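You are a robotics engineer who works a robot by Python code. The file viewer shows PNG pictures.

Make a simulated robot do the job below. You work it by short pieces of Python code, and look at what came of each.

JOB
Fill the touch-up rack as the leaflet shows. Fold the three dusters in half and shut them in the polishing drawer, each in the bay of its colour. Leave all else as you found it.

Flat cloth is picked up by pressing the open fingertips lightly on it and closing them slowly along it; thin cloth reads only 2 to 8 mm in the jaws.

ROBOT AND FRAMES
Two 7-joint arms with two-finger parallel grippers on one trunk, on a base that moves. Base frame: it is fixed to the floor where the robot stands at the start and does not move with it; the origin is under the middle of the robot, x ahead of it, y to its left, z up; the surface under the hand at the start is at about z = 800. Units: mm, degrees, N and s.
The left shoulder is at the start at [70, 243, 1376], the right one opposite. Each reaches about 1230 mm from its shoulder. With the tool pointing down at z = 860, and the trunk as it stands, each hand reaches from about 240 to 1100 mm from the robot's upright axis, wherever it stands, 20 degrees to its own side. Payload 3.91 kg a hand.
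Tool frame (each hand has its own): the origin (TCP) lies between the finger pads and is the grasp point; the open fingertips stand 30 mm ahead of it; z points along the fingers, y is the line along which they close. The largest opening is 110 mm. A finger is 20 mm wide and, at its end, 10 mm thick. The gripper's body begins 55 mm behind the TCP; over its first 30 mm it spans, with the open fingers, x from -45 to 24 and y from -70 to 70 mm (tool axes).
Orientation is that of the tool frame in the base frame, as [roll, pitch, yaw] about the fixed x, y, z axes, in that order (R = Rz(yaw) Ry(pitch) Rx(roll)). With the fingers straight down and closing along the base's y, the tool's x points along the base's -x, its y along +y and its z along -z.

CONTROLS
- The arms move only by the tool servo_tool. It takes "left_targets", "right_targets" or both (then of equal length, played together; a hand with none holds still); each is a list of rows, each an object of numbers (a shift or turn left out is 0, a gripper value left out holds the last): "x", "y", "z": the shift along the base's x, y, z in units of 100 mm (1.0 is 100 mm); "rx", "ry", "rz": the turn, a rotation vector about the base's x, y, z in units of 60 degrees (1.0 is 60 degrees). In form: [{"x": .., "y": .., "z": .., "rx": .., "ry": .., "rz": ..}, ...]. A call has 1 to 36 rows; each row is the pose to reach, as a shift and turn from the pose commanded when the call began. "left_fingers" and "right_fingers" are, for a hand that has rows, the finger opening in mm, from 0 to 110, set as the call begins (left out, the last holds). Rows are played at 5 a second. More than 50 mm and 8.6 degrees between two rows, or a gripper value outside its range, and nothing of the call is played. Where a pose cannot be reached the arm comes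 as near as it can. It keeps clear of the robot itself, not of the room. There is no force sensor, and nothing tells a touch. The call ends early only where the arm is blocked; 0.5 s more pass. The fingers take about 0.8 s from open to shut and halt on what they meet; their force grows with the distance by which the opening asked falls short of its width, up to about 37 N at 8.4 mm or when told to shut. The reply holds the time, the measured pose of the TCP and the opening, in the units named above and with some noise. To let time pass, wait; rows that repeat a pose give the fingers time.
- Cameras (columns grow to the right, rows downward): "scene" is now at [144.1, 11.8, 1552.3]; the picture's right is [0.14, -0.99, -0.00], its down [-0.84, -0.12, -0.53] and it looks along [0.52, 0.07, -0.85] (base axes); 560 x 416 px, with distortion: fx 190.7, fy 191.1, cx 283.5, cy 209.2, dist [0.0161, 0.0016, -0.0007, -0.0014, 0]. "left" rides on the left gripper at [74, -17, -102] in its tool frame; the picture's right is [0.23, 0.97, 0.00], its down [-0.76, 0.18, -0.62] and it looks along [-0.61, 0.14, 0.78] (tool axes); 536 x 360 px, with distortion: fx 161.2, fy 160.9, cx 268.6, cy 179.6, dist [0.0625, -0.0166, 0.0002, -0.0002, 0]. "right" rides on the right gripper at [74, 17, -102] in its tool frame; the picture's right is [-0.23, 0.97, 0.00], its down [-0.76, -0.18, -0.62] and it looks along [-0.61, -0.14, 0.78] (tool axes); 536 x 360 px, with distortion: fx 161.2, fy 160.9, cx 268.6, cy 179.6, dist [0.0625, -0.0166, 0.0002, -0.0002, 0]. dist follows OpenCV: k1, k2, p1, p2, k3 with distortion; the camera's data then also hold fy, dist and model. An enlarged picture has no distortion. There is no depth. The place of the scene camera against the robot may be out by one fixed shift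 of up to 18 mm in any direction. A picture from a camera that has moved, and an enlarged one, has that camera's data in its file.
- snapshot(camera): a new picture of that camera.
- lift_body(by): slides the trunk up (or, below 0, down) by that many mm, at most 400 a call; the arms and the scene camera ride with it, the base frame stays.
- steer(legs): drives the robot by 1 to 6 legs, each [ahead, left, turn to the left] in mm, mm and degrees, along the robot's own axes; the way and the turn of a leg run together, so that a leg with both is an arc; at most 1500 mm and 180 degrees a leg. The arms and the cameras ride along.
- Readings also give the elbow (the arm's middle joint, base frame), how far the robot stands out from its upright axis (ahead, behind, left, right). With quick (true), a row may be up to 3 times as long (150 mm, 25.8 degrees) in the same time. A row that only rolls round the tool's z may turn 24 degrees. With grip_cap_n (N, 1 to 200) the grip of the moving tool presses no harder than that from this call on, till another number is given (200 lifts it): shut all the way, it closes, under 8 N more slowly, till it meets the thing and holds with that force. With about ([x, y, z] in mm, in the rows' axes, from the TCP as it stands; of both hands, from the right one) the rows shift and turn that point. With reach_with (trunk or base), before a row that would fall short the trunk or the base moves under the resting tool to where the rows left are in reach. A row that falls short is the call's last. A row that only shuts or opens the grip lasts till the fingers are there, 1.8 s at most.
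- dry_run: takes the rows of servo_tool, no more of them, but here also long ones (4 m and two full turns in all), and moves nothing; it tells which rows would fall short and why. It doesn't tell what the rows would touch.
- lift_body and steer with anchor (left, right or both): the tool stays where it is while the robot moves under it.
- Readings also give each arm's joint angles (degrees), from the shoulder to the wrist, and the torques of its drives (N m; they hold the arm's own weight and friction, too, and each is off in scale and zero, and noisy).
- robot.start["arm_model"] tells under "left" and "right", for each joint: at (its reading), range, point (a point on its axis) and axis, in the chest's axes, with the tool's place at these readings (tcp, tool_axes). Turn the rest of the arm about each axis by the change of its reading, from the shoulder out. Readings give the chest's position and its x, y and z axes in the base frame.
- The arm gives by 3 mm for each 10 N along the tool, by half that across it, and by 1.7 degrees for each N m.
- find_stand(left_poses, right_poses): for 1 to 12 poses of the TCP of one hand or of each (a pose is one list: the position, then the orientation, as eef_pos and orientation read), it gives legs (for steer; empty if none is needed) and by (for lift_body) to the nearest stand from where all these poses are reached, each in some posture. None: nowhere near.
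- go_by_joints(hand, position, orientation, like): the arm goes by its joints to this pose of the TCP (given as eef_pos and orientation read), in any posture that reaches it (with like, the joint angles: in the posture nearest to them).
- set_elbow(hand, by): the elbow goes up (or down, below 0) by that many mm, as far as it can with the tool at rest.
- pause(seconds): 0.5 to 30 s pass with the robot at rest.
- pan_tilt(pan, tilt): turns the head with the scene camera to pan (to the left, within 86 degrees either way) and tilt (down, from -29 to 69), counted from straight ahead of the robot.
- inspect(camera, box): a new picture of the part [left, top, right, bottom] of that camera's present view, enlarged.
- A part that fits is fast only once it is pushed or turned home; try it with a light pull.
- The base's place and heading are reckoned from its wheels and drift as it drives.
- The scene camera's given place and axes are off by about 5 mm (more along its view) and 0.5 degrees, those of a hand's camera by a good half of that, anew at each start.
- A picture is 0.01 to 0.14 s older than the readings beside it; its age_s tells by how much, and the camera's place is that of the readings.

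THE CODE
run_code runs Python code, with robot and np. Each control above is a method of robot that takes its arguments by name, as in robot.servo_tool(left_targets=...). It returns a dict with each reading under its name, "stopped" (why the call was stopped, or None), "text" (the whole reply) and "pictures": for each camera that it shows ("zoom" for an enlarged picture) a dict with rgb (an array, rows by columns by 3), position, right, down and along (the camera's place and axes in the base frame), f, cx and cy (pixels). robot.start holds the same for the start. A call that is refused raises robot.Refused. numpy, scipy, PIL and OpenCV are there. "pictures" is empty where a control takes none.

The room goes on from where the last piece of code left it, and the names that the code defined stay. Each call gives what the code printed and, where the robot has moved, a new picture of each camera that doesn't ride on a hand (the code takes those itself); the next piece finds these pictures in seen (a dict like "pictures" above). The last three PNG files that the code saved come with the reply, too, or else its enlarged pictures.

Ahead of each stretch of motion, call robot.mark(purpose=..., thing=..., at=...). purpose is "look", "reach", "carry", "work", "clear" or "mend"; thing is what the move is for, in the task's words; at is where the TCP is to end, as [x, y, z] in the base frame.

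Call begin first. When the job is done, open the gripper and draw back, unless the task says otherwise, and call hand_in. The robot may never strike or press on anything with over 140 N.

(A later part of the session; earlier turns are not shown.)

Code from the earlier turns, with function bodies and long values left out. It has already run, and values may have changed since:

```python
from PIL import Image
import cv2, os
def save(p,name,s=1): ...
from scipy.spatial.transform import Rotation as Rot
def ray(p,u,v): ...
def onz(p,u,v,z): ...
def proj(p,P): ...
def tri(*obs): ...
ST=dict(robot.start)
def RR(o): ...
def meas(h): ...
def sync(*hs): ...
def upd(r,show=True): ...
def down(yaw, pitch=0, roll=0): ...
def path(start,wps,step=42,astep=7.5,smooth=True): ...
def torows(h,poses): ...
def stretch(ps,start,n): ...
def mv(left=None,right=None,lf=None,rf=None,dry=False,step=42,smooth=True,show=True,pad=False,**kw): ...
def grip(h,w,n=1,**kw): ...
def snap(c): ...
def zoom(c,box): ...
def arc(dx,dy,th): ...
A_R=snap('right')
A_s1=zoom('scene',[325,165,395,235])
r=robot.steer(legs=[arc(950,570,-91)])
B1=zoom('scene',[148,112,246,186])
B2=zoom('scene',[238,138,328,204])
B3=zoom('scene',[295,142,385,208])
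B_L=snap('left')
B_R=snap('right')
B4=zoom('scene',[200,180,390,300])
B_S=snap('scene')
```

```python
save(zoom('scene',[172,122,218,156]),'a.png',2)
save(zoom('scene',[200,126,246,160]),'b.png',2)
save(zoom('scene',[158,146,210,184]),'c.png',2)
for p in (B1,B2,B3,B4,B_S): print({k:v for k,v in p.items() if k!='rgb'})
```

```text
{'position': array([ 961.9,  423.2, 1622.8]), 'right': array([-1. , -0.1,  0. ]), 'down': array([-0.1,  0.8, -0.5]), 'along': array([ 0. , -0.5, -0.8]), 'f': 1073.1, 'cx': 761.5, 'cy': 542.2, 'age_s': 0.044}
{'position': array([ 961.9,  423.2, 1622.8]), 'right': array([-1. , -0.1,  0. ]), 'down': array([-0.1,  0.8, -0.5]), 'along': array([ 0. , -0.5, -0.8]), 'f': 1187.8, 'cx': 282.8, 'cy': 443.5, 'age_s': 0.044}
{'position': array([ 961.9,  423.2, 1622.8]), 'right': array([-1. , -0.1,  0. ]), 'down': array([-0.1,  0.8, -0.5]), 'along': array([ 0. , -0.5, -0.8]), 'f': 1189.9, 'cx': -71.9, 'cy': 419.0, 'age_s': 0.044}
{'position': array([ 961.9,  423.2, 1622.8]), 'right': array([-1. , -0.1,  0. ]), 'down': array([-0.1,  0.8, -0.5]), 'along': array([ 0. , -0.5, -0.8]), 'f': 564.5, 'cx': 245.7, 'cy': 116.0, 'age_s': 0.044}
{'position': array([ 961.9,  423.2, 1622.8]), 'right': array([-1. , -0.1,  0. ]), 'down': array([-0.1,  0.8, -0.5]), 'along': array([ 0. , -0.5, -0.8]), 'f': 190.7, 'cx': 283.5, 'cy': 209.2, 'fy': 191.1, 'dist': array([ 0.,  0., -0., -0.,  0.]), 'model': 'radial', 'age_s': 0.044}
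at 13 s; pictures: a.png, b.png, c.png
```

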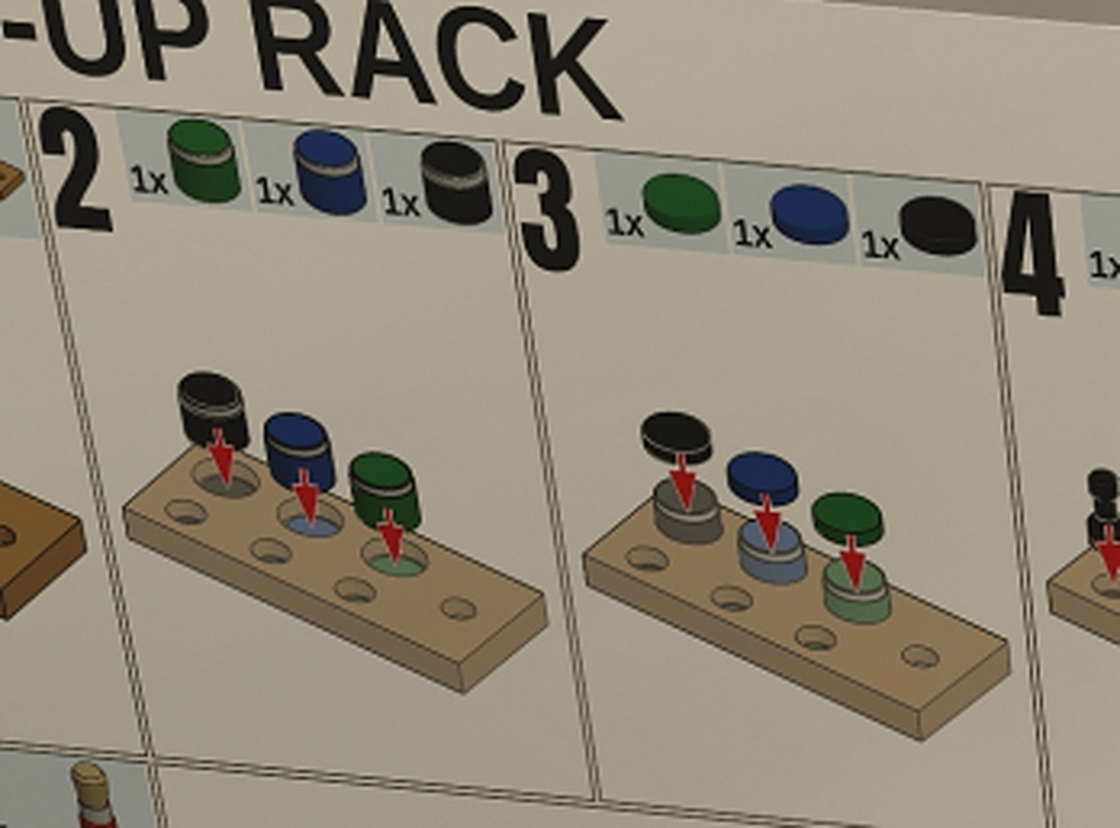

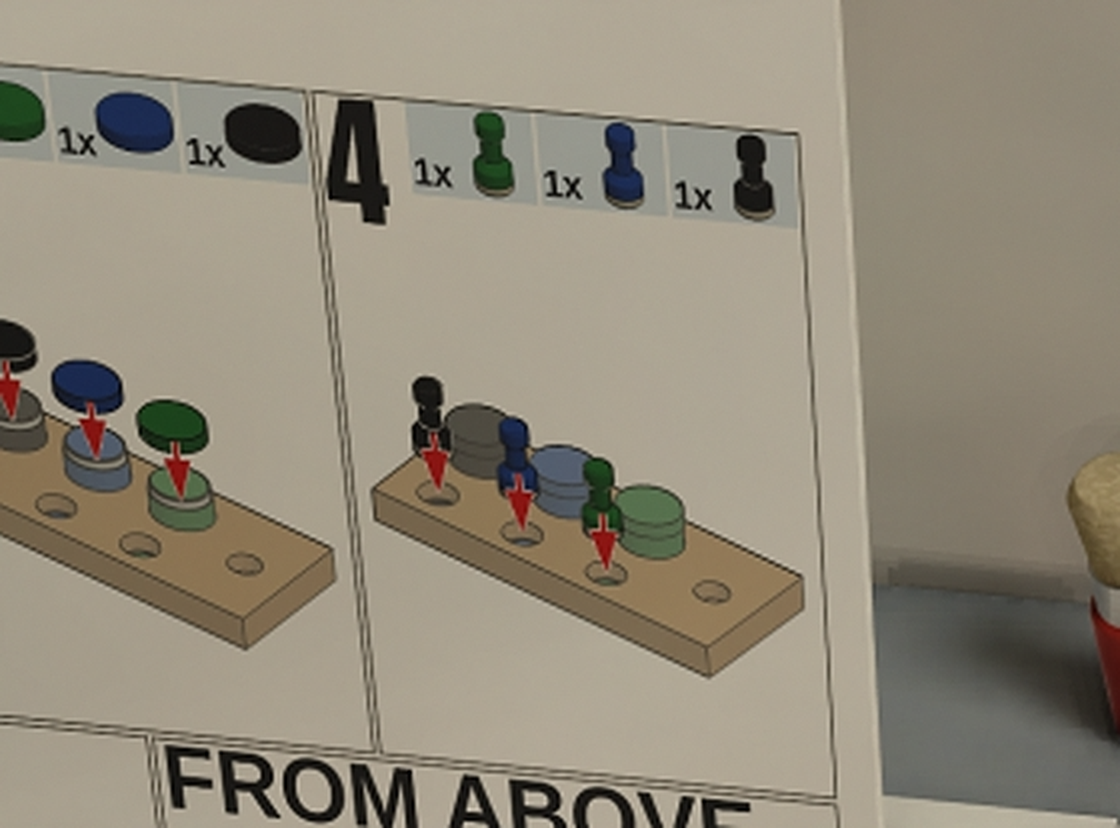

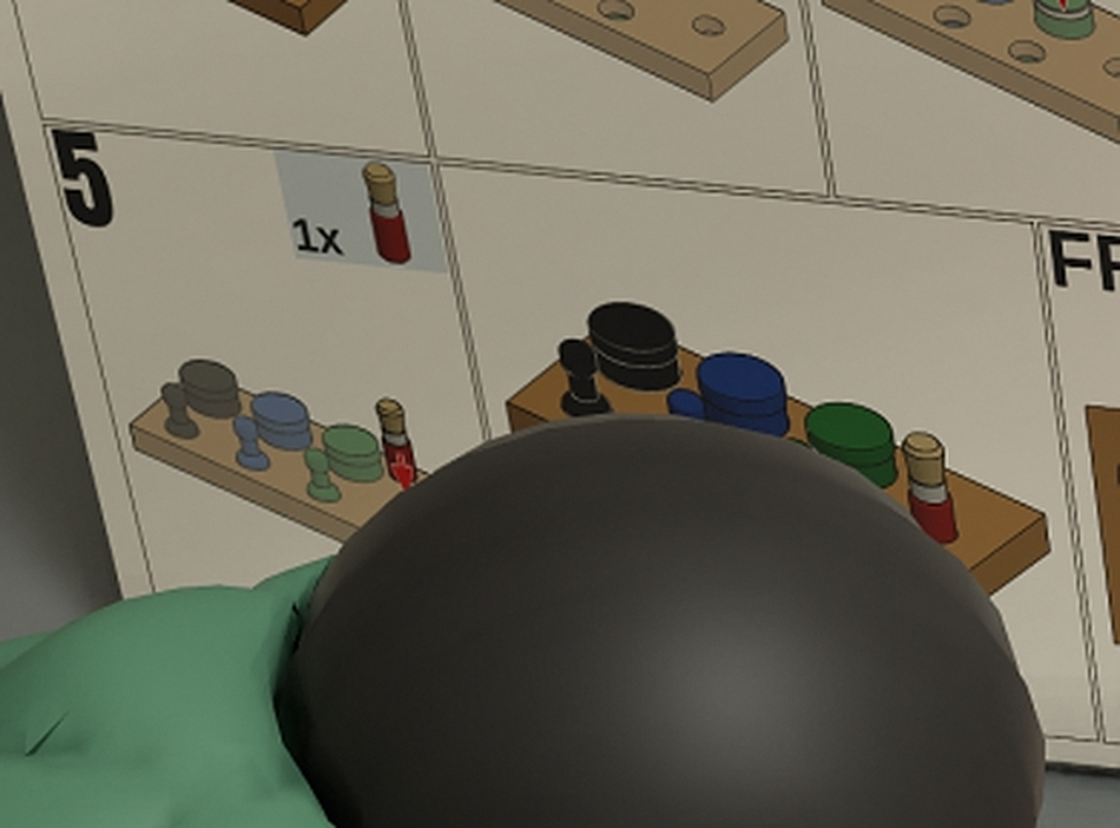

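```python
h=lambda p,u,v:(p,u/2,v/2)
print('white far right corner',tri(h(B4,987,223),h(B_R,553,177)))
print('white far left corner',tri(h(B4,697,191),h(B_R,1020,50),h(B_L,154,347)))
print('pink near right',tri(h(B4,597,462),h(B_L,92,94)))
print('pink near left',tri(h(B4,286,401),h(B_L,429,201)))
print('orange near right',tri(h(B4,234,401),h(B_L,475,205)))
print('green pot top',tri(h(B3,391,554),h(B_R,940,235),h(B_L,130,408)))
print('blue pot top',tri(h(B3,661,561),h(B_L,28,401)))
print('black pot top',tri(h(B3,256,223),h(B_R,920,421)))
print('rack back right top',tri(h(B2,942,431),h(B_R,972,335)))
print('handle corner',tri(h(B4,655,553),h(B_L,92,20)), tri(h(B4,490,536),h(B_L,257,63)))
print('handle foot',tri(h(B4,658,513),h(B_L,101,62)), tri(h(B4,488,491),h(B_L,270,104)))
print('start frame: green pot',tri(h(A_s1,406,239),h(A_R,722,291)),'blue',tri(h(A_s1,433,452),h(A_R,735,88)))
for n,(u,v) in dict(bl=(286,363),br=(942,431),fr=(923,662),fl=(223,586),K=(355,435),Bl=(521,452),G=(688,470),k=(328,543),b=(499,562),g=(672,581),t=(846,534)).items(): print(n,onz(B2,u/2,v/2,830))
for n,(u,v) in dict(fr=(916,699),fl=(228,624),brush=(126,222),gd=(713,300)).items(): print(n,onz(B2,u/2,v/2,802))
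for n,(u,v) in dict(bluelid=(239,251),greenlid=(429,290)).items(): print(n,onz(B2,u/2,v/2,816))
print('black lid',onz(B3,543/2,287/2,816),'black dauber',onz(B3,786/2,362/2,802))
print('wall',onz(B3,915/2,263/2,802),onz(B2,0,160/2,802))
```

```text
white far right corner (array([ 592. , -129. ,  816.5]), [2.4, 2.4])
white far left corner (array([ 838.1, -144.5,  803.3]), [5.4, 3.4, 4.8])
pink near right (array([909.3, 107.9, 792.6]), [1.9, 1.9])
pink near left (array([1158.7,   77.4,  785.8]), [2.2, 2.2])
orange near right (array([1201.1,   80.8,  783.2]), [3.0, 3.0])
green pot top (array([ 801.5, -223.5,  836.7]), [7.0, 4.1, 6.2])
blue pot top (array([ 678.2, -240.7,  826.4]), [2.4, 2.4])
black pot top (array([ 854.5, -406. ,  844.9]), [3.8, 3.8])
rack back right top (array([ 862.2, -317.3,  836.5]), [2.3, 2.3])
handle corner (array([854.6, 150.3, 710.4]), [3.0, 3.0]) (array([988.3, 145.6, 707.7]), [0.8, 0.8])
handle foot (array([853.4, 119.6, 716.8]), [3.5, 3.5]) (array([994. , 114.2, 716.5]), [3.9, 3.9])
start frame: green pot (array([ 806.8, -226.4,  843.1]), [7.2, 7.2]) blue (array([ 696.1, -234.9,  845.6]), [5.1, 5.1])
bl [1159.8 -340.8  830. ]
br [ 861.1 -326.6  830. ]
fr [ 868.  -195.7  830. ]
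fl [1166.6 -209.1  830. ]
K [1122.4 -300.   830. ]
Bl [1047.4 -296.8  830. ]
G [ 972.8 -293.   830. ]
k [1125.3 -236.8  830. ]
b [1050.5 -233.1  830. ]
g [ 975.6 -229.5  830. ]
t [ 902.1 -262.6  830. ]
fr [ 867.4 -197.3  802. ]
fl [1168.1 -210.5  802. ]
brush [1260.2 -455.   802. ]
gd [ 968.2 -428.   802. ]
bluelid [1197.2 -425.3  816. ]
greenlid [1102.9 -407.6  816. ]
black lid [ 715.4 -412.6  816. ] black dauber [ 601.4 -388.8  802. ]
wall [ 532.4 -459.6  802. ] [1331.9 -493.2  802. ]
at 13 s; pictures: none, as the robot has not moved
```

```python
def toolpt(hh,pts,st=None):
    st=st or ST
    return np.array(st[hh+'_eef_pos'])+RR(st[hh+'_orientation']).apply(pts)
from PIL import ImageDraw
def overlay(p,polys,s=2,name=None):
    im=Image.fromarray(p['rgb'].astype('uint8')); im=im.resize((im.width*s,im.height*s),Image.LANCZOS); d=ImageDraw.Draw(im)
    for P,c in polys:
        uv=(proj(p,np.array(P,float).reshape(-1,3))+.5)*s-.5
        if len(uv)==1: d.ellipse([uv[0,0]-2,uv[0,1]-2,uv[0,0]+2,uv[0,1]+2],outline=c)
        else: d.line([tuple(a) for a in uv],fill=c,width=1)
    if name: im.save(name)
    return im
def fingerpolys(hh,g):
    out=[]
    for sgn in (1,-1):
        out.append((toolpt(hh,[[10,sgn*g/2,30],[-10,sgn*g/2,30],[-10,sgn*(g/2+10),30],[10,sgn*(g/2+10),30],[10,sgn*g/2,30],[10,sgn*g/2,-20],[-10,sgn*g/2,-20],[-10,sgn*g/2,30]]),'red'))
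    return out
ims=[]
FZ={}
for hh,boxes in (('right',([170,150,259,210],[305,120,394,180])),('left',([140,120,229,180],[290,148,379,208]))):
    for i,b in enumerate(boxes):
        z=zoom(hh,b); FZ[hh,i]=z; z=dict(z); z['rgb']=(255*(z['rgb']/255.)**.6); ims.append(overlay(z,fingerpolys(hh,110)))
for k,n in ((0,'a.png'),(2,'b.png')):
    W=Image.new('RGB',(ims[k].width,ims[k].height*2)); W.paste(ims[k],(0,0)); W.paste(ims[k+1],(0,ims[k].height)); W.save(n)
```

```text
at 13 s; pictures: a.png, b.png
```

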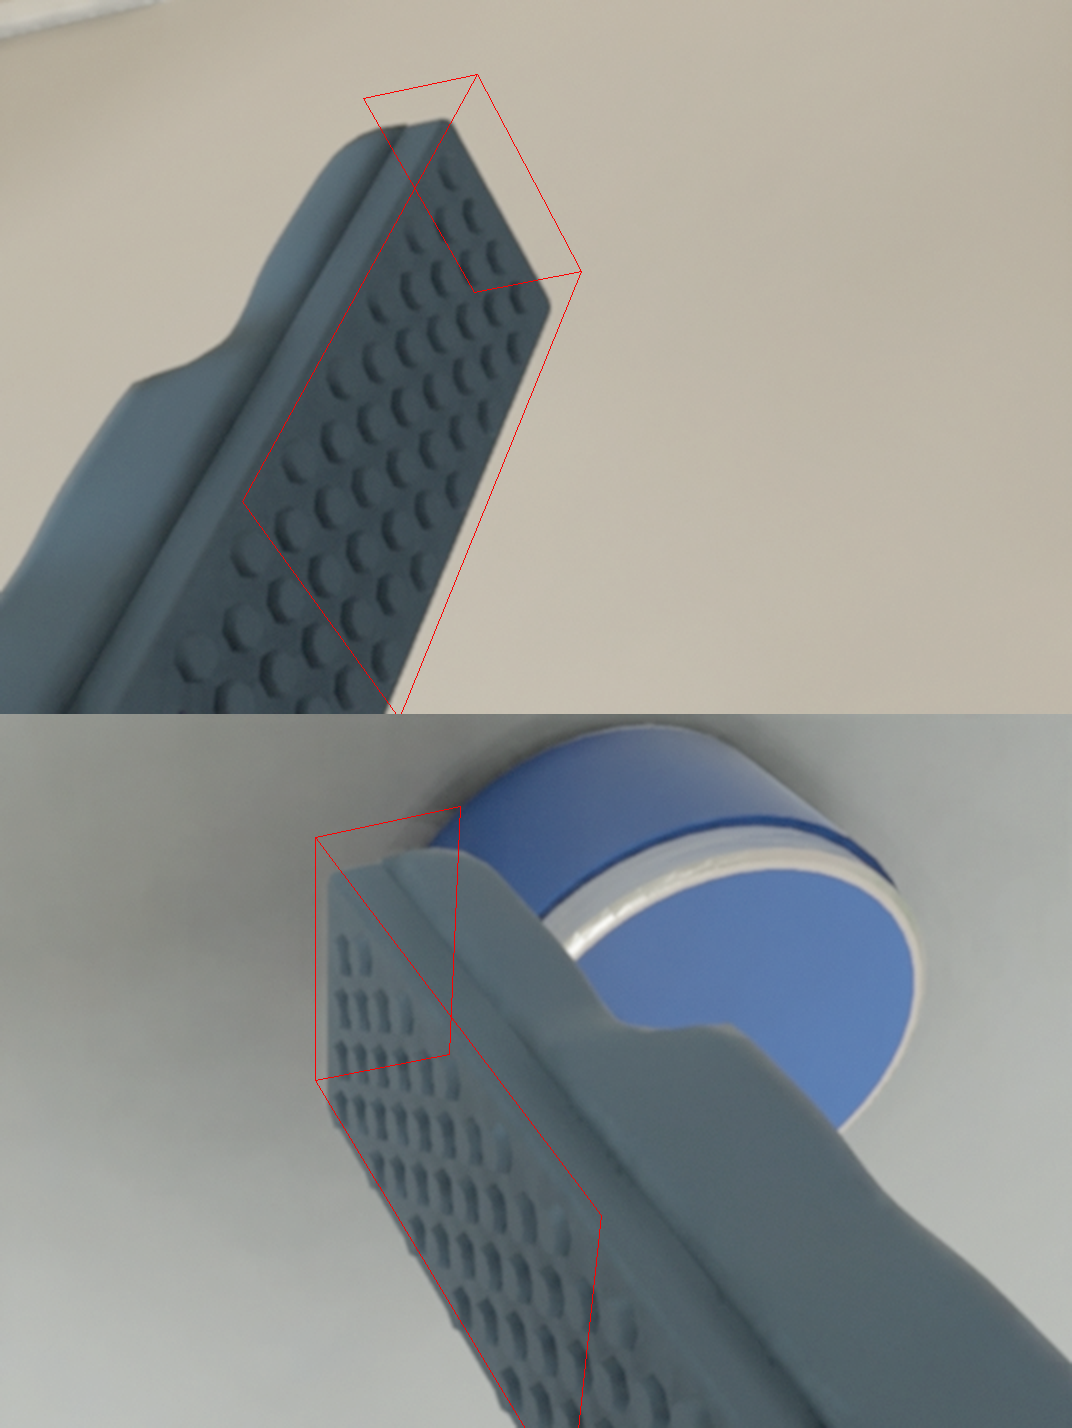

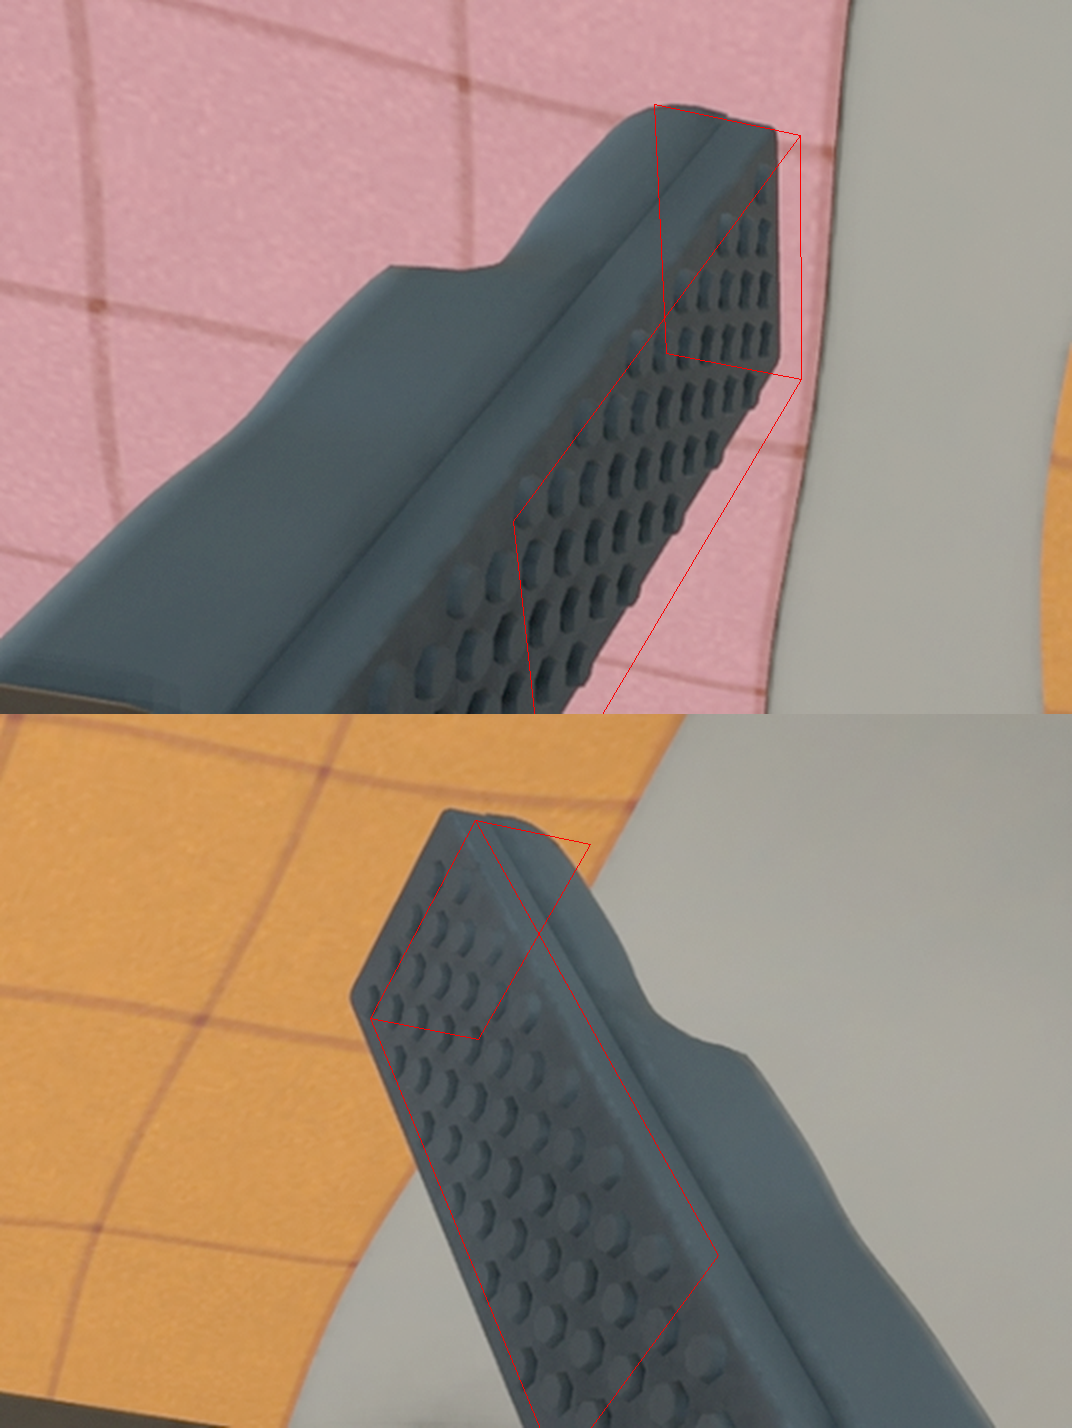

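```python
import time
CAL={c:np.zeros(6) for c in ('scene','left','right')}
_zoom0=zoom
def tag(p,c):
    p=dict(p); p['cam']=c
    if c!='scene': p['tool']=(np.array(ST[c+'_eef_pos'],float),RR(ST[c+'_orientation']))
    return p
def snap(c): return tag(robot.snapshot(camera=c)['pictures'][c],c)
def zoom(c,box): return tag(robot.inspect(camera=c,box=[int(round(b)) for b in box])['pictures']['zoom'],c)
def cor(p,cal=None):
    x=(cal or CAL)[p['cam']]
    M=np.array([p['right'],p['down'],p['along']]).T
    U,_,Vt=np.linalg.svd(M); M=U@Vt
    M2=M@Rot.from_rotvec(np.radians(x[3:])).as_matrix()
    q=dict(p); q['position']=np.array(p['position'])+M@x[:3]; q['right'],q['down'],q['along']=M2.T
    return q
SIZE={'scene':(560,416),'left':(536,360),'right':(536,360)}
def zoomat(c,P,half,base=None,minw=90):
    base=base or snap(c); P=np.array(P,float)
    uv=proj(cor(base),P+np.array([[a,b,d] for a in(-half,half) for b in(-half,half) for d in(-5,5)]))
    W,H=SIZE[c]; lo,hi=uv.min(0),uv.max(0); m=(lo+hi)/2; w=min(W,max(hi[0]-lo[0],(hi[1]-lo[1])*W/H,minw)); hh=w*H/W
    l=np.clip(m[0]-w/2,0,W-w); t=np.clip(m[1]-hh/2,0,H-hh)
    return zoom(c,[l,t,l+w,t+hh])
def ortho(p,xr,yr,z,res=1.):
    # picture as seen from the robot at the table's front: right = -x, down = +y
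    xs=np.arange(xr[1],xr[0],-res); ys=np.arange(yr[0],yr[1],res); X,Y=np.meshgrid(xs,ys)
    P=np.stack([X,Y,np.full_like(X,z)],-1); q=cor(p); uv=proj(q,P).astype('float32')
    bad=((P-q['position'])@q['along'])<1; uv[bad]=-10
    return cv2.remap(p['rgb'].astype('uint8'),uv[...,0],uv[...,1],cv2.INTER_CUBIC)
t0=time.time()
B_L=snap('left');B_R=snap('right');B_S=snap('scene')
for k in FZ: FZ[k]=tag(FZ[k],k[0])
B2=tag(B2,'scene');B3=tag(B3,'scene');B4=tag(B4,'scene')
DZ={}
for c,b in (('scene',B_S),('left',B_L),('right',B_R)):
    for n,P in dict(white=[715,-10,802],pink=[1020,-30,802],orange=[1330,-45,802]).items():
        if c=='right' and n!='white': continue
        DZ[c,n]=zoomat(c,P,135,b)
print(time.time()-t0)
rows=[]
for c in ('scene','left','right'):
    rows.append(np.hstack([ortho(DZ[c,n],(x-160,x+160),(-200,140),802) if (c,n) in DZ else np.zeros((340,320,3),'uint8') for n,x in (('orange',1330),('pink',1020),('white',715))]))
Image.fromarray(np.vstack(rows)).save('a.png')
```

```text
5.212064981460571
at 13 s; pictures: a.png
```

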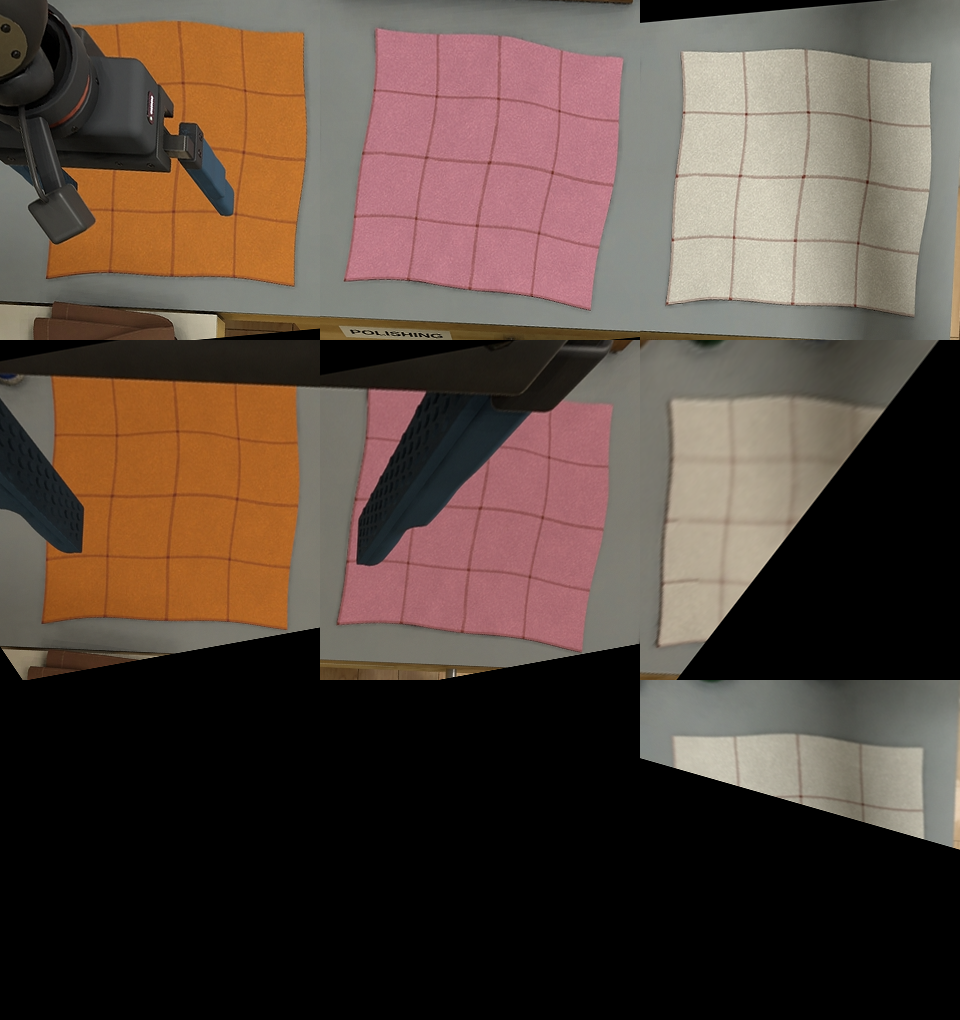

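```python
from scipy.optimize import least_squares
from scipy.ndimage import gaussian_filter, gaussian_filter1d, map_coordinates
OBS=[]   # (pic, point name, u, v, sigma_mm, radius/height or None)
PT={}
marks={}
for n,x0,c0,lst in (('orange',1490,0,[(183,83),(247,89),(244,153),(173,212),(112,211),(303,33),(294,286),(47,278),(235,277),(172,275),(110,271)]),
  ('pink',1180,320,[(438,96),(499,99),(559,111),(427,158),(490,163),(552,172),(416,219),(477,225),(539,233),(377,30),(623,59),(591,310),(345,281)]),
  ('white',875,640,[(746,114),(808,112),(870,121),(740,176),(803,177),(867,182),(733,238),(796,241),(858,243),(682,52),(931,63),(915,317),(666,304),(806,50),(744,52),(869,59)])):
    for i,(c,r) in enumerate(lst):
        marks[n+str(i)]=(DZ['scene',n],np.array([x0-(c-c0),-200+r,802.]))
def gray(a): return gaussian_filter(a.astype('float32')[...,1]+.5*a.astype('float32')[...,0],1.6)
def match(pr,Pr,p,P,hw=13,sr=14,res=.5):
    T=gray(ortho(pr,(Pr[0]-hw,Pr[0]+hw),(Pr[1]-hw,Pr[1]+hw),Pr[2],res))
    a=ortho(p,(P[0]-hw-sr,P[0]+hw+sr),(P[1]-hw-sr,P[1]+hw+sr),P[2],res); I=gray(a)
    m=cv2.matchTemplate(I,T,cv2.TM_CCOEFF_NORMED); j,i=np.unravel_index(m.argmax(),m.shape)
    if not(0<i<m.shape[1]-1 and 0<j<m.shape[0]-1): return None,0
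    if (a[j:j+T.shape[0],i:i+T.shape[1]].sum(-1)==0).any(): return None,0
    di=.5*(m[j,i-1]-m[j,i+1])/(m[j,i-1]-2*m[j,i]+m[j,i+1]); dj=.5*(m[j-1,i]-m[j+1,i])/(m[j-1,i]-2*m[j,i]+m[j+1,i])
    return np.array([P[0]+sr-(i+di)*res,P[1]-sr+(j+dj)*res,P[2]]),m[j,i]
MREF={}
for n,(pr,P) in marks.items():
    uv=proj(cor(pr),P); MREF[n]=(pr,uv); OBS.append((pr,n,uv[0],uv[1],None)); PT[n]=P.copy()
    for c in('left','right'):
        k=(c,n.rstrip('0123456789'))
        if k in DZ:
            Q,s=match(pr,P,DZ[k],P)
            if Q is not None and s>.8:
                uv=proj(cor(DZ[k]),Q); OBS.append((DZ[k],n,uv[0],uv[1],None)); print(n,c,Q-P,round(float(s),2))
def fitcircle(p,C,r,sr=3.,arc=None,sign=0,w=None,fixr=False,it=3):
    q=cor(p); img=gaussian_filter(p['rgb'].astype('float32'),(.6,.6,0)); C=np.array(C,float)
    th=np.radians(np.arange(0,360,3.)) if arc is None else np.radians(np.concatenate([np.arange(a,b,3.) for a,b in arc]))
    for k in range(it):
        s=sr if k==0 else max(1.,sr/(2*k)); rr=r+np.arange(-s-.5,s+.5,.1)
        P=np.stack([C[0]+np.outer(np.cos(th),rr),C[1]+np.outer(np.sin(th),rr),np.full((len(th),len(rr)),C[2])],-1); uv=proj(q,P)
        V=np.stack([map_coordinates(img[...,c],[uv[...,1],uv[...,0]],order=1,cval=np.nan) for c in range(3)],-1)
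        G=gaussian_filter1d(V,1.5,axis=1,order=1)
        g=np.linalg.norm(G,axis=-1) if w is None else G@np.array(w,float)
        ok=~np.isnan(g).any(1); g=np.nan_to_num(g)[:,4:-4]; j=g.argmax(1); st=g.max(1); ok&=(j>0)&(j<g.shape[1]-1)&(st>.15*np.percentile(st,80))
        E=np.stack([C[0]+np.cos(th)*rr[4:-4][j],C[1]+np.sin(th)*rr[4:-4][j]],1)[ok]
        # RANSAC then robust fit
        rng=np.random.default_rng(0); best=(-1,None)
        for _ in range(300):
            a=E[rng.choice(len(E),3,replace=False)]; A=np.c_[2*a,np.ones(3)]
            try: x=np.linalg.solve(A,(a**2).sum(1))
            except Exception: continue
            R_=np.sqrt(x[2]+x[0]**2+x[1]**2)
            if abs(R_-r)>(0.8 if fixr else sr): continue
            n_=(np.abs(np.linalg.norm(E-x[:2],axis=1)-R_)<.3).sum()
            if n_>best[0]: best=(n_,[x[0],x[1],R_])
        x0=best[1] or [C[0],C[1],r]
        f=least_squares(lambda x:np.linalg.norm(E-x[:2],axis=1)-(r if fixr else x[2]),x0,loss='cauchy',f_scale=.2)
        C[:2]=f.x[:2]; r=r if fixr else f.x[2]
    return C,float(r),float((np.abs(f.fun)<.35).sum()/len(th))
def circ(C,r,n=60):
    t=np.linspace(0,2*np.pi,n); return np.stack([C[0]+r*np.cos(t),C[1]+r*np.sin(t),np.full(n,C[2])],1)
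holes0=dict(HK=(1122.4,-300,26),HB=(1047.4,-296.8,26),HG=(972.8,-293,26),hk=(1125.3,-236.8,15.5),hb=(1050.5,-233.1,15.5),hg=(975.6,-229.5,15.5),ht=(902.1,-262.6,14))
pol=[];CF={}
for n,(x,y,r) in holes0.items():
    C,r,q=fitcircle(B2,[x,y,830],r,sr=2,w=[1,1,1]); print(n,C,round(r,2),round(q,2)); pol.append((circ(C,r),'cyan')); CF[n]=(B2,C,r)
overlay(B2,pol,2,'a.png')
pol=[]
for n,(u,v),w in (('PG',(391,554),[1,0,1]),('PB',(661,561),[1,1,0]),('PK',(256,223),[1,1,1])):
    C,r,q=fitcircle(B3,onz(B3,u/2,v/2,845),22,sr=2.5,w=w); print(n,C,round(r,2),round(q,2)); pol.append((circ(C,r),'red')); CF[n]=(B3,C,r)
overlay(B3,pol,2,'b.png')
ZR1=zoomat('right',[740,-230,830],95,B_R); save(ZR1,'c.png',2)
```

```text
orange0 left [5.5 8.4 0. ] 0.99
orange1 left [6.6 8.1 0. ] 0.99
orange2 left [6.5 6.6 0. ] 1.0
orange3 left [5.6 5.7 0. ] 0.99
orange4 left [5. 6. 0.] 1.0
orange7 left [4.6 4.8 0. ] 0.97
orange8 left [6.1 4.2 0. ] 0.99
orange9 left [5.5 4.3 0. ] 0.98
orange10 left [5.  4.8 0. ] 0.98
pink2 left [10.3  6.3  0. ] 0.98
pink4 left [9.2 5.4 0. ] 0.99
pink5 left [9.9 4.9 0. ] 0.99
pink6 left [8.  4.5 0. ] 1.0
pink7 left [8.6 4.1 0. ] 0.99
pink8 left [9.2 3.7 0. ] 0.99
pink10 left [10.2  6.6  0. ] 0.94
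pink12 left [7.5 3.8 0. ] 0.91
white2 right [7.4 3.8 0. ] 0.97
white3 left [12.8  5.7  0. ] 0.84
white6 left [12.   4.2  0. ] 0.85
white9 left [11.3  8.   0. ] 0.98
white9 right [9.3 4.8 0. ] 0.99
white10 right [7.9 4.9 0. ] 0.99
white12 left [8.7 2.5 0. ] 0.94
white13 right [8.4 4.7 0. ] 0.99
white14 left [13.   7.7  0. ] 0.97
white14 right [8.7 4.7 0. ] 0.99
white15 right [8.  4.8 0. ] 0.99
HK [1123.  -300.5  830. ] 25.76 0.82
HB [1048.2 -296.9  830. ] 25.76 0.97
HG [ 973.2 -293.5  830. ] 25.83 0.93
hk [1125.9 -236.9  830. ] 15.78 0.98
hb [1051.2 -233.4  830. ] 15.8 0.91
hg [ 976.3 -230.   830. ] 15.82 0.97
ht [ 902.7 -262.7  830. ] 13.89 0.93
PG [ 796.4 -221.8  845. ] 21.79 0.94
PB [ 684.1 -228.2  845. ] 21.77 0.93
PK [ 853.4 -412.2  845. ] 21.89 0.88
at 13 s; pictures: a.png, b.png, c.png
```

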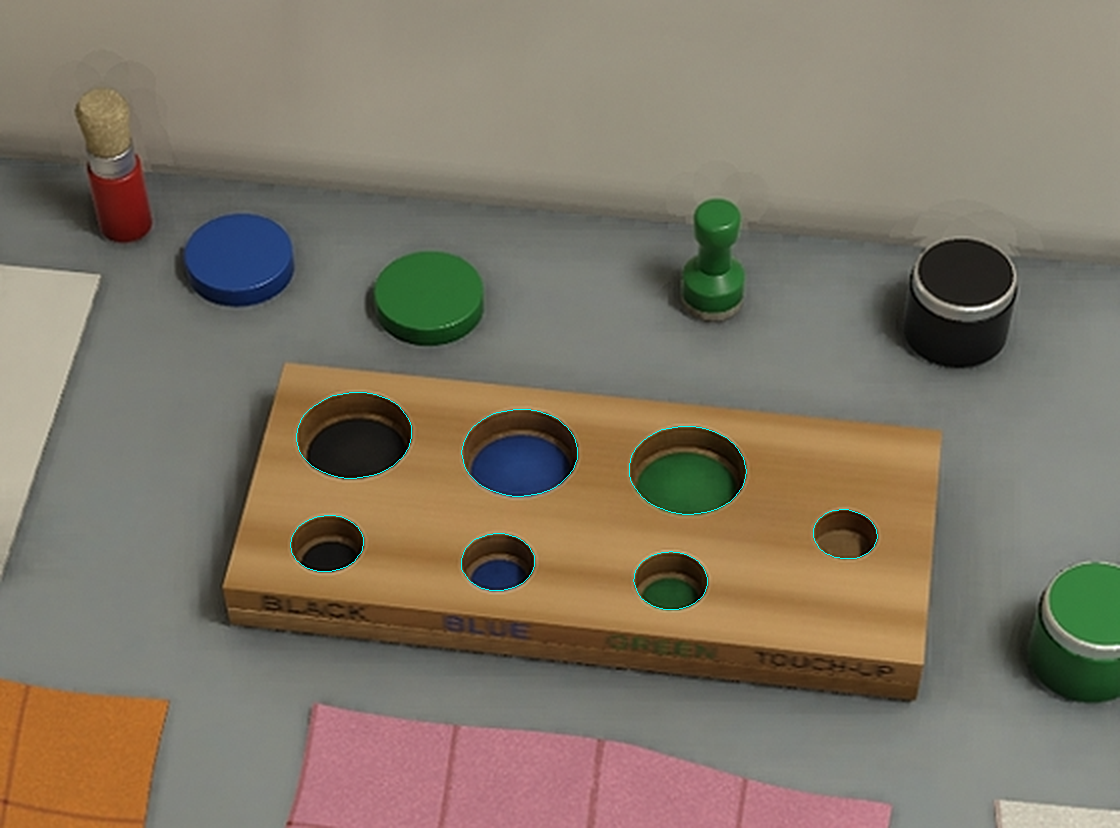

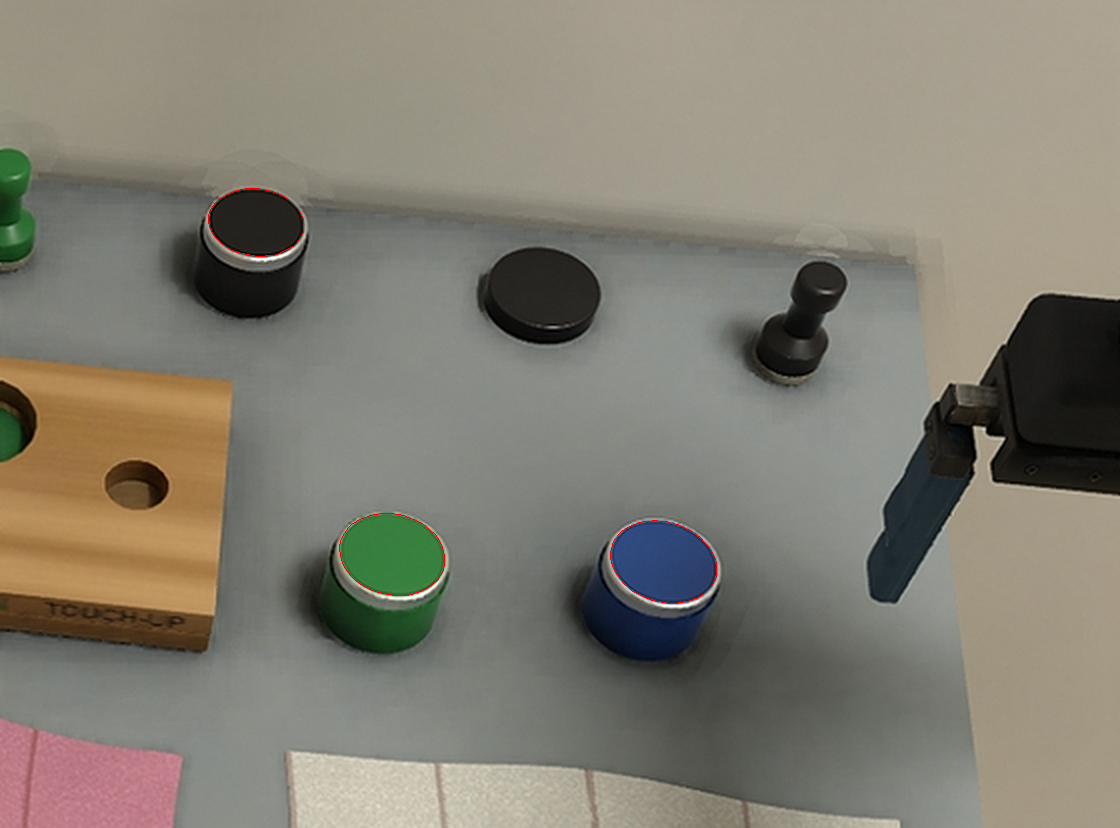

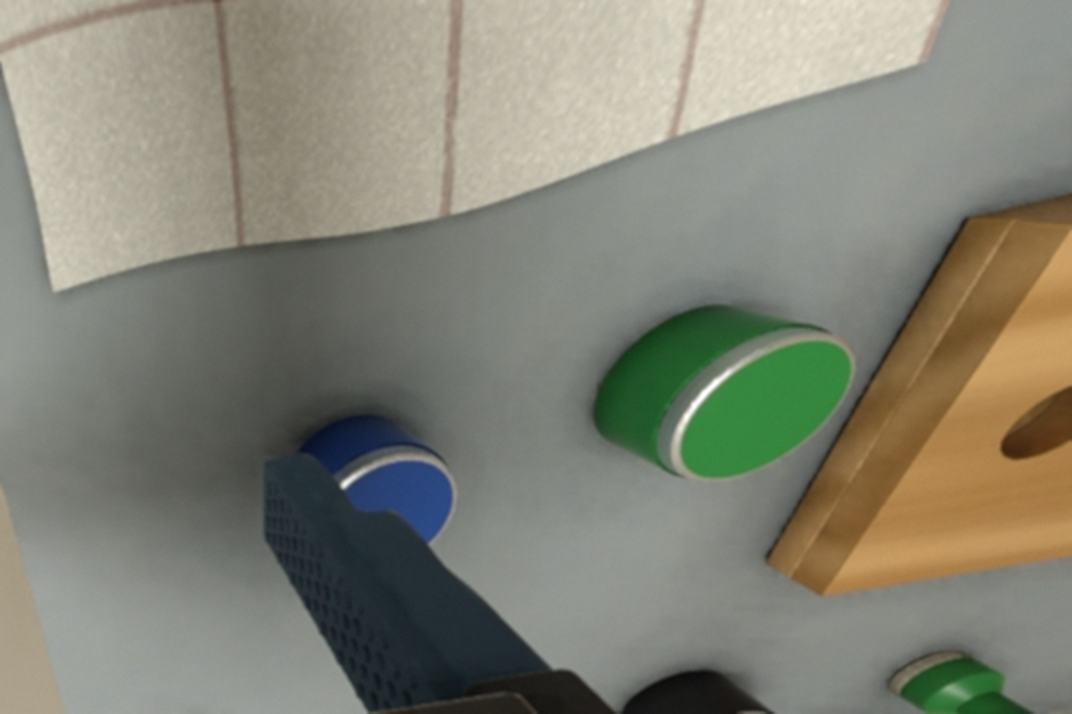

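```python
def addcirc(p,n,C,r):
    q=cor(p); uv=proj(q,C); OBS.append((p,n,uv[0],uv[1],r/(q['position'][2]-C[2]))); PT.setdefault(n,np.array(C,float))
for n,(p,C,r) in CF.items(): addcirc(p,n,C,r)
ZR2=zoomat('right',[805,-225,845],25,B_R); ZR3=zoomat('right',[860,-410,845],25,B_R); ZL2=zoomat('left',[750,-225,845],70,B_L)
for p,n,C0,w,arc_ in ((ZR2,'PG',onz(B_R,940/2,235/2,845),[1,0,1],None),(ZR3,'PK',onz(B_R,920/2,421/2,845),[1,1,1],None),(FZ['right',1],'PB',onz(B_R,733/2,288/2,845),[1,1,0],None),(ZL2,'PG',onz(B_L,130/2,408/2,845),[1,0,1],None),(ZL2,'PB',onz(B_L,28/2,401/2,845),[1,1,0],None)):
    C,r,q=fitcircle(p,C0,22,sr=4,w=w); print(p['cam'],n,C,round(r,2),round(q,2))
    if q>.5: addcirc(p,n,C,r)
FOBS=[(FZ['right',0],(1,-1),446,118),(FZ['right',0],(-1,-1),551,307),(FZ['right',1],(1,1),328,159),(FZ['right',1],(-1,1),328,386),
      (FZ['left',0],(1,-1),776,127),(FZ['left',0],(-1,-1),779,360),(FZ['left',1],(1,1),446,94),(FZ['left',1],(-1,1),350,283)]
FOBS=[(p,s,(u+.5)/2-.5,(v+.5)/2-.5) for p,s,u,v in FOBS]
def group(n):
    if n[:4] in('oran','pink','whit'): return 'cloth'
    return {'H':'rack','h':'rack','P':'pot','L':'lid'}.get(n[0],n)
def rgroup(n): return 'ht' if n[:2]=='ht' else n[0]
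def BA(verbose=True,sig=.0012):
    names=sorted({o[1] for o in OBS}); groups=sorted({group(n) for n in names}); rg=sorted({rgroup(o[1]) for o in OBS if o[4]})
    vk=lambda p:(p['cam'],)+tuple(np.round(p['position'],1))
    views=sorted({vk(o[0]) for o in OBS}); cams=['scene','left','right']
    N=len(names); i1=18; i2=i1+3*N; i3=i2+len(groups); i4=i3+len(rg); i5=i4+6*len(views)
    x0=np.zeros(i5+3); x0[:18]=np.concatenate([CAL[c] for c in cams]); x0[i1:i2]=np.concatenate([PT[n] for n in names])
    x0[i2:i3]=[np.mean([PT[n][2] for n in names if group(n)==g]) for g in groups]; x0[i3:i4]=20; x0[i5:]=[9.7,55.4,29.8]
    def prep(p,u,v):
        M=np.array([p['right'],p['down'],p['along']]).T; U,_,Vt=np.linalg.svd(M); M2=U@Vt
        d=np.linalg.solve(M,ray(p,u,v)[1]); return M2,np.array(p['position'],float),d/np.linalg.norm(d),cams.index(p['cam'])
    pr=[prep(o[0],o[2],o[3]) for o in OBS]; M=np.array([a[0] for a in pr]);O=np.array([a[1] for a in pr]);D=np.array([a[2] for a in pr]);ci=np.array([a[3] for a in pr])
    pi=np.array([names.index(o[1]) for o in OBS]); vi=np.array([views.index(vk(o[0])) for o in OBS]); gi=np.array([groups.index(group(n)) for n in names])
    hr=np.array([o[4] is not None for o in OBS]); rat=np.array([o[4] for o in OBS if o[4]]); ri=np.array([rg.index(rgroup(o[1])) for o in OBS if o[4]])
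    sg=np.array([sig*(.35 if o[0]['cam']=='scene' else 1)*(1 if o[0]['cam']=='scene' else 1+2*(1-d[2])*2) for o,d in zip(OBS,D)])
    fp=[prep(o[0],o[2],o[3]) for o in FOBS]
    def res(x,split=False):
        cal=x[:18].reshape(3,6); P=x[i1:i2].reshape(-1,3); V=x[i4:i5].reshape(-1,6)
        c=cal[ci]+V[vi]; o=O+np.einsum('nij,nj->ni',M,c[:,:3]); d=np.einsum('nij,nj->ni',M,Rot.from_rotvec(np.radians(c[:,3:])).apply(D))
        w=P[pi]-o; dist=np.linalg.norm(w,axis=1); e=w/dist[:,None]-d
        r2=(rat*(o[hr,2]-P[pi][hr,2])-x[i3:i4][ri])/.15
        r3=(P[:,2]-x[i2:i3][gi])/.4
        r4=(cal/np.array([[10,10,10,.5,.5,.5],[2.5]*3+[.3]*3,[2.5]*3+[.3]*3])).ravel()
        r5=(V/np.array([.35]*3+[.06]*3)).ravel()
        r6=[]
        for (p,s,_,_),(M_,O_,D_,c_) in zip(FOBS,fp):
            T=p['tool'][0]+p['tool'][1].apply([s[0]*x[i5],s[1]*x[i5+1],x[i5+2]]); o_=O_+M_@cal[c_,:3]; d_=M_@Rot.from_rotvec(np.radians(cal[c_,3:])).apply(D_)
            w_=T-o_; r6.append((w_-d_*(w_@d_))/.3)
        r7=(x[i5:]-[9.7,55.4,29.8])/[.3,.4,.4]
        if split: return e*dist[:,None],r2*.15,np.array(r6)*.3
        return np.concatenate([(e/sg[:,None]).ravel(),r2,r3,r4,r5,np.ravel(r6),r7])
    f=least_squares(res,x0,loss='soft_l1',f_scale=2.,x_scale='jac'); x=f.x
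    cov=np.linalg.pinv(f.jac.T@f.jac); sd=np.sqrt(np.diag(cov))
    for i,c in enumerate(cams): CAL[c]=x[6*i:6*i+6].copy()
    for i,n in enumerate(names): PT[n]=x[i1+3*i:i1+3*i+3].copy()
    if verbose:
        with np.printoptions(precision=2):
            for i,c in enumerate(cams): print(c,CAL[c],'sd',sd[6*i:6*i+6])
            print({g:(round(x[i2+i],1),round(sd[i2+i],1)) for i,g in enumerate(groups)},{g:round(x[i3+i],2) for i,g in enumerate(rg)},x[i5:])
            e,r2,r6=res(x,True); en=np.linalg.norm(e,axis=1); print('rms',np.sqrt((en**2).mean()),'worst',[(OBS[i][1],OBS[i][0]['cam'],round(en[i],1)) for i in np.argsort(-en)[:4]],'finger',np.abs(r6).max())
            for i,n in enumerate(names):
                if group(n)!='cloth': print(n,PT[n],'sd',sd[i1+3*i:i1+3*i+3])
BA()
```

```text
right PG [ 797.9 -219.4  845. ] 21.38 0.88
right PK [ 853.6 -402.7  845. ] 21.15 0.95
right PB [ 684.  -223.3  845. ] 25.63 0.34
left PG [ 818.5 -210.   845. ] 21.04 0.98
left PB [ 709.3 -216.9  845. ] 21.12 0.93
scene [-2.76 -3.14  0.55 -0.42 -0.33  0.11] sd [3.76 3.6  1.34 0.23 0.21 0.1 ]
left [ 1.61  1.48 -1.98 -0.07  0.07  0.21] sd [0.42 0.59 1.06 0.18 0.13 0.09]
right [ 1.28 -2.76  3.29  0.09 -0.15  0.18] sd [0.65 0.73 1.05 0.25 0.21 0.13]
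{'cloth': (np.float64(799.0), np.float64(1.4)), 'pot': (np.float64(834.6), np.float64(1.6)), 'rack': (np.float64(1621.4), np.float64(298.3))} {'H': np.float64(0.08), 'P': np.float64(22.06), 'h': np.float64(0.05), 'ht': np.float64(0.05)} [ 9.52 55.51 29.77]
rms 0.30246529941295425 worst [('white3', 'left', np.float64(1.0)), ('PG', 'right', np.float64(1.0)), ('PB', 'left', np.float64(0.9)), ('white12', 'left', np.float64(0.9))] finger 0.30859642924249897
HB [ 965.22  418.2  1621.42] sd [ 34.49 266.86 298.32]
HG [ 964.98  418.21 1621.42] sd [  7.29 265.48 298.31]
HK [ 965.46  418.19 1621.42] sd [ 62.39 268.27 298.32]
PB [ 690.46 -229.27  834.61] sd [0.88 1.42 1.68]
PG [ 803.48 -223.23  834.66] sd [0.73 1.25 1.61]
PK [ 861.27 -413.67  834.48] sd [0.83 1.91 1.67]
hb [ 965.23  418.4  1621.42] sd [ 35.6  243.26 298.32]
hg [ 964.99  418.42 1621.42] sd [  8.28 241.9  298.32]
hk [ 965.47  418.39 1621.42] sd [ 63.5  244.64 298.32]
ht [ 964.75  418.31 1621.42] sd [ 20.47 253.98 298.32]
at 13 s; pictures: 046_zoom.png, 047_zoom.png, 048_zoom.png
```

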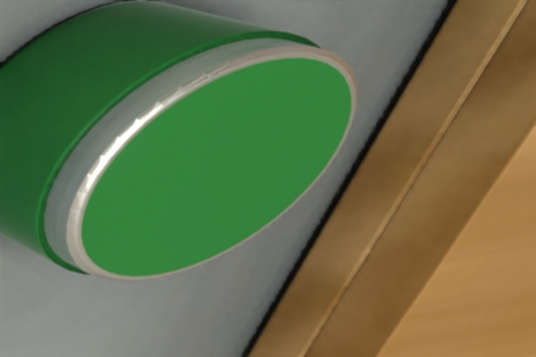

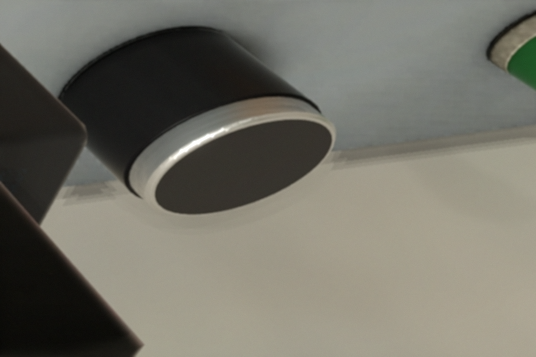

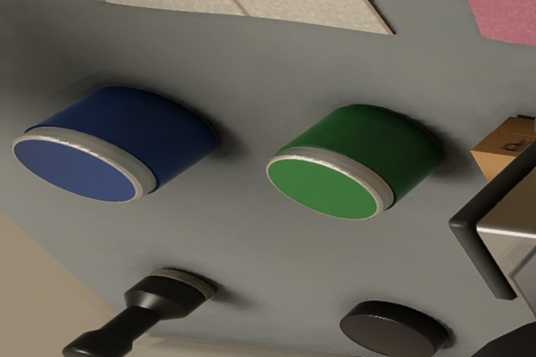

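```python
import inspect as _i
ZT=798.
def height(p,uvb,uvt,zb=None):
    q=cor(p); B=onz(q,*uvb,ZT if zb is None else zb); o,d=ray(q,*uvt); t=((B[:2]-o[:2])@d[:2])/(d[:2]@d[:2]); return B,(o+t*d)
print(height(B2,(916/2,699/2),(923/2,662/2)),height(B2,(228/2,624/2),(223/2,586/2)))
print(height(ZR1,(769/2,560/2),(825/2,596/2)))
print(tri((cor(B2),942/2,431/2),(cor(ZR1),825/2,596/2)))
for n,(p,C,r) in CF.items():
    if n[0] in 'Hh':
        o=[o for o in OBS if o[1]==n][0]; PT[n]=onz(cor(p),o[2],o[3],822.); print(n,PT[n],o[4]*(cor(p)['position'][2]-822))
Z=zoomat('right',[803,-223,818],35,B_R)
def cyl(C,specs): return [(circ([C[0],C[1],z],r),c) for z,r,c in specs]
overlay(cor(Z),cyl(PT['PG'],[(ZT,25,'red'),(827,25,'red'),(834.6,22,'yellow'),(833,24,'cyan')]),2,'a.png')
Z2=zoomat('scene',[1150,-420,810],60,B_S,minw=45); save(Z2,'b.png',2)
Z3=zoomat('scene',[1050,-270,820],60,B_S,minw=45); save(Z3,'c.png',2)
```

```text
(array([ 875.6, -193.7,  798. ]), array([ 875.9, -193.7,  824.2])) (array([1176.7, -207.6,  798. ]), array([1175.6, -208. ,  824. ]))
(array([ 872.5, -323.2,  798. ]), array([ 871.7, -324.3,  824.4]))
(array([ 869.5, -322.3,  826. ]), [0.1, 0.1])
HK [1132.1 -300.8  822. ] 26.058541006651176
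HB [1056.9 -297.   822. ] 26.055478183555568
HG [ 981.5 -293.3  822. ] 26.13053334489862
hk [1135.1 -237.2  822. ] 15.961429648750755
hb [1059.9 -233.5  822. ] 15.988207862302215
hg [ 984.6 -229.9  822. ] 16.00193948730638
ht [ 910.6 -262.4  822. ] 14.051842584344062
at 13 s; pictures: a.png, b.png, c.png
```

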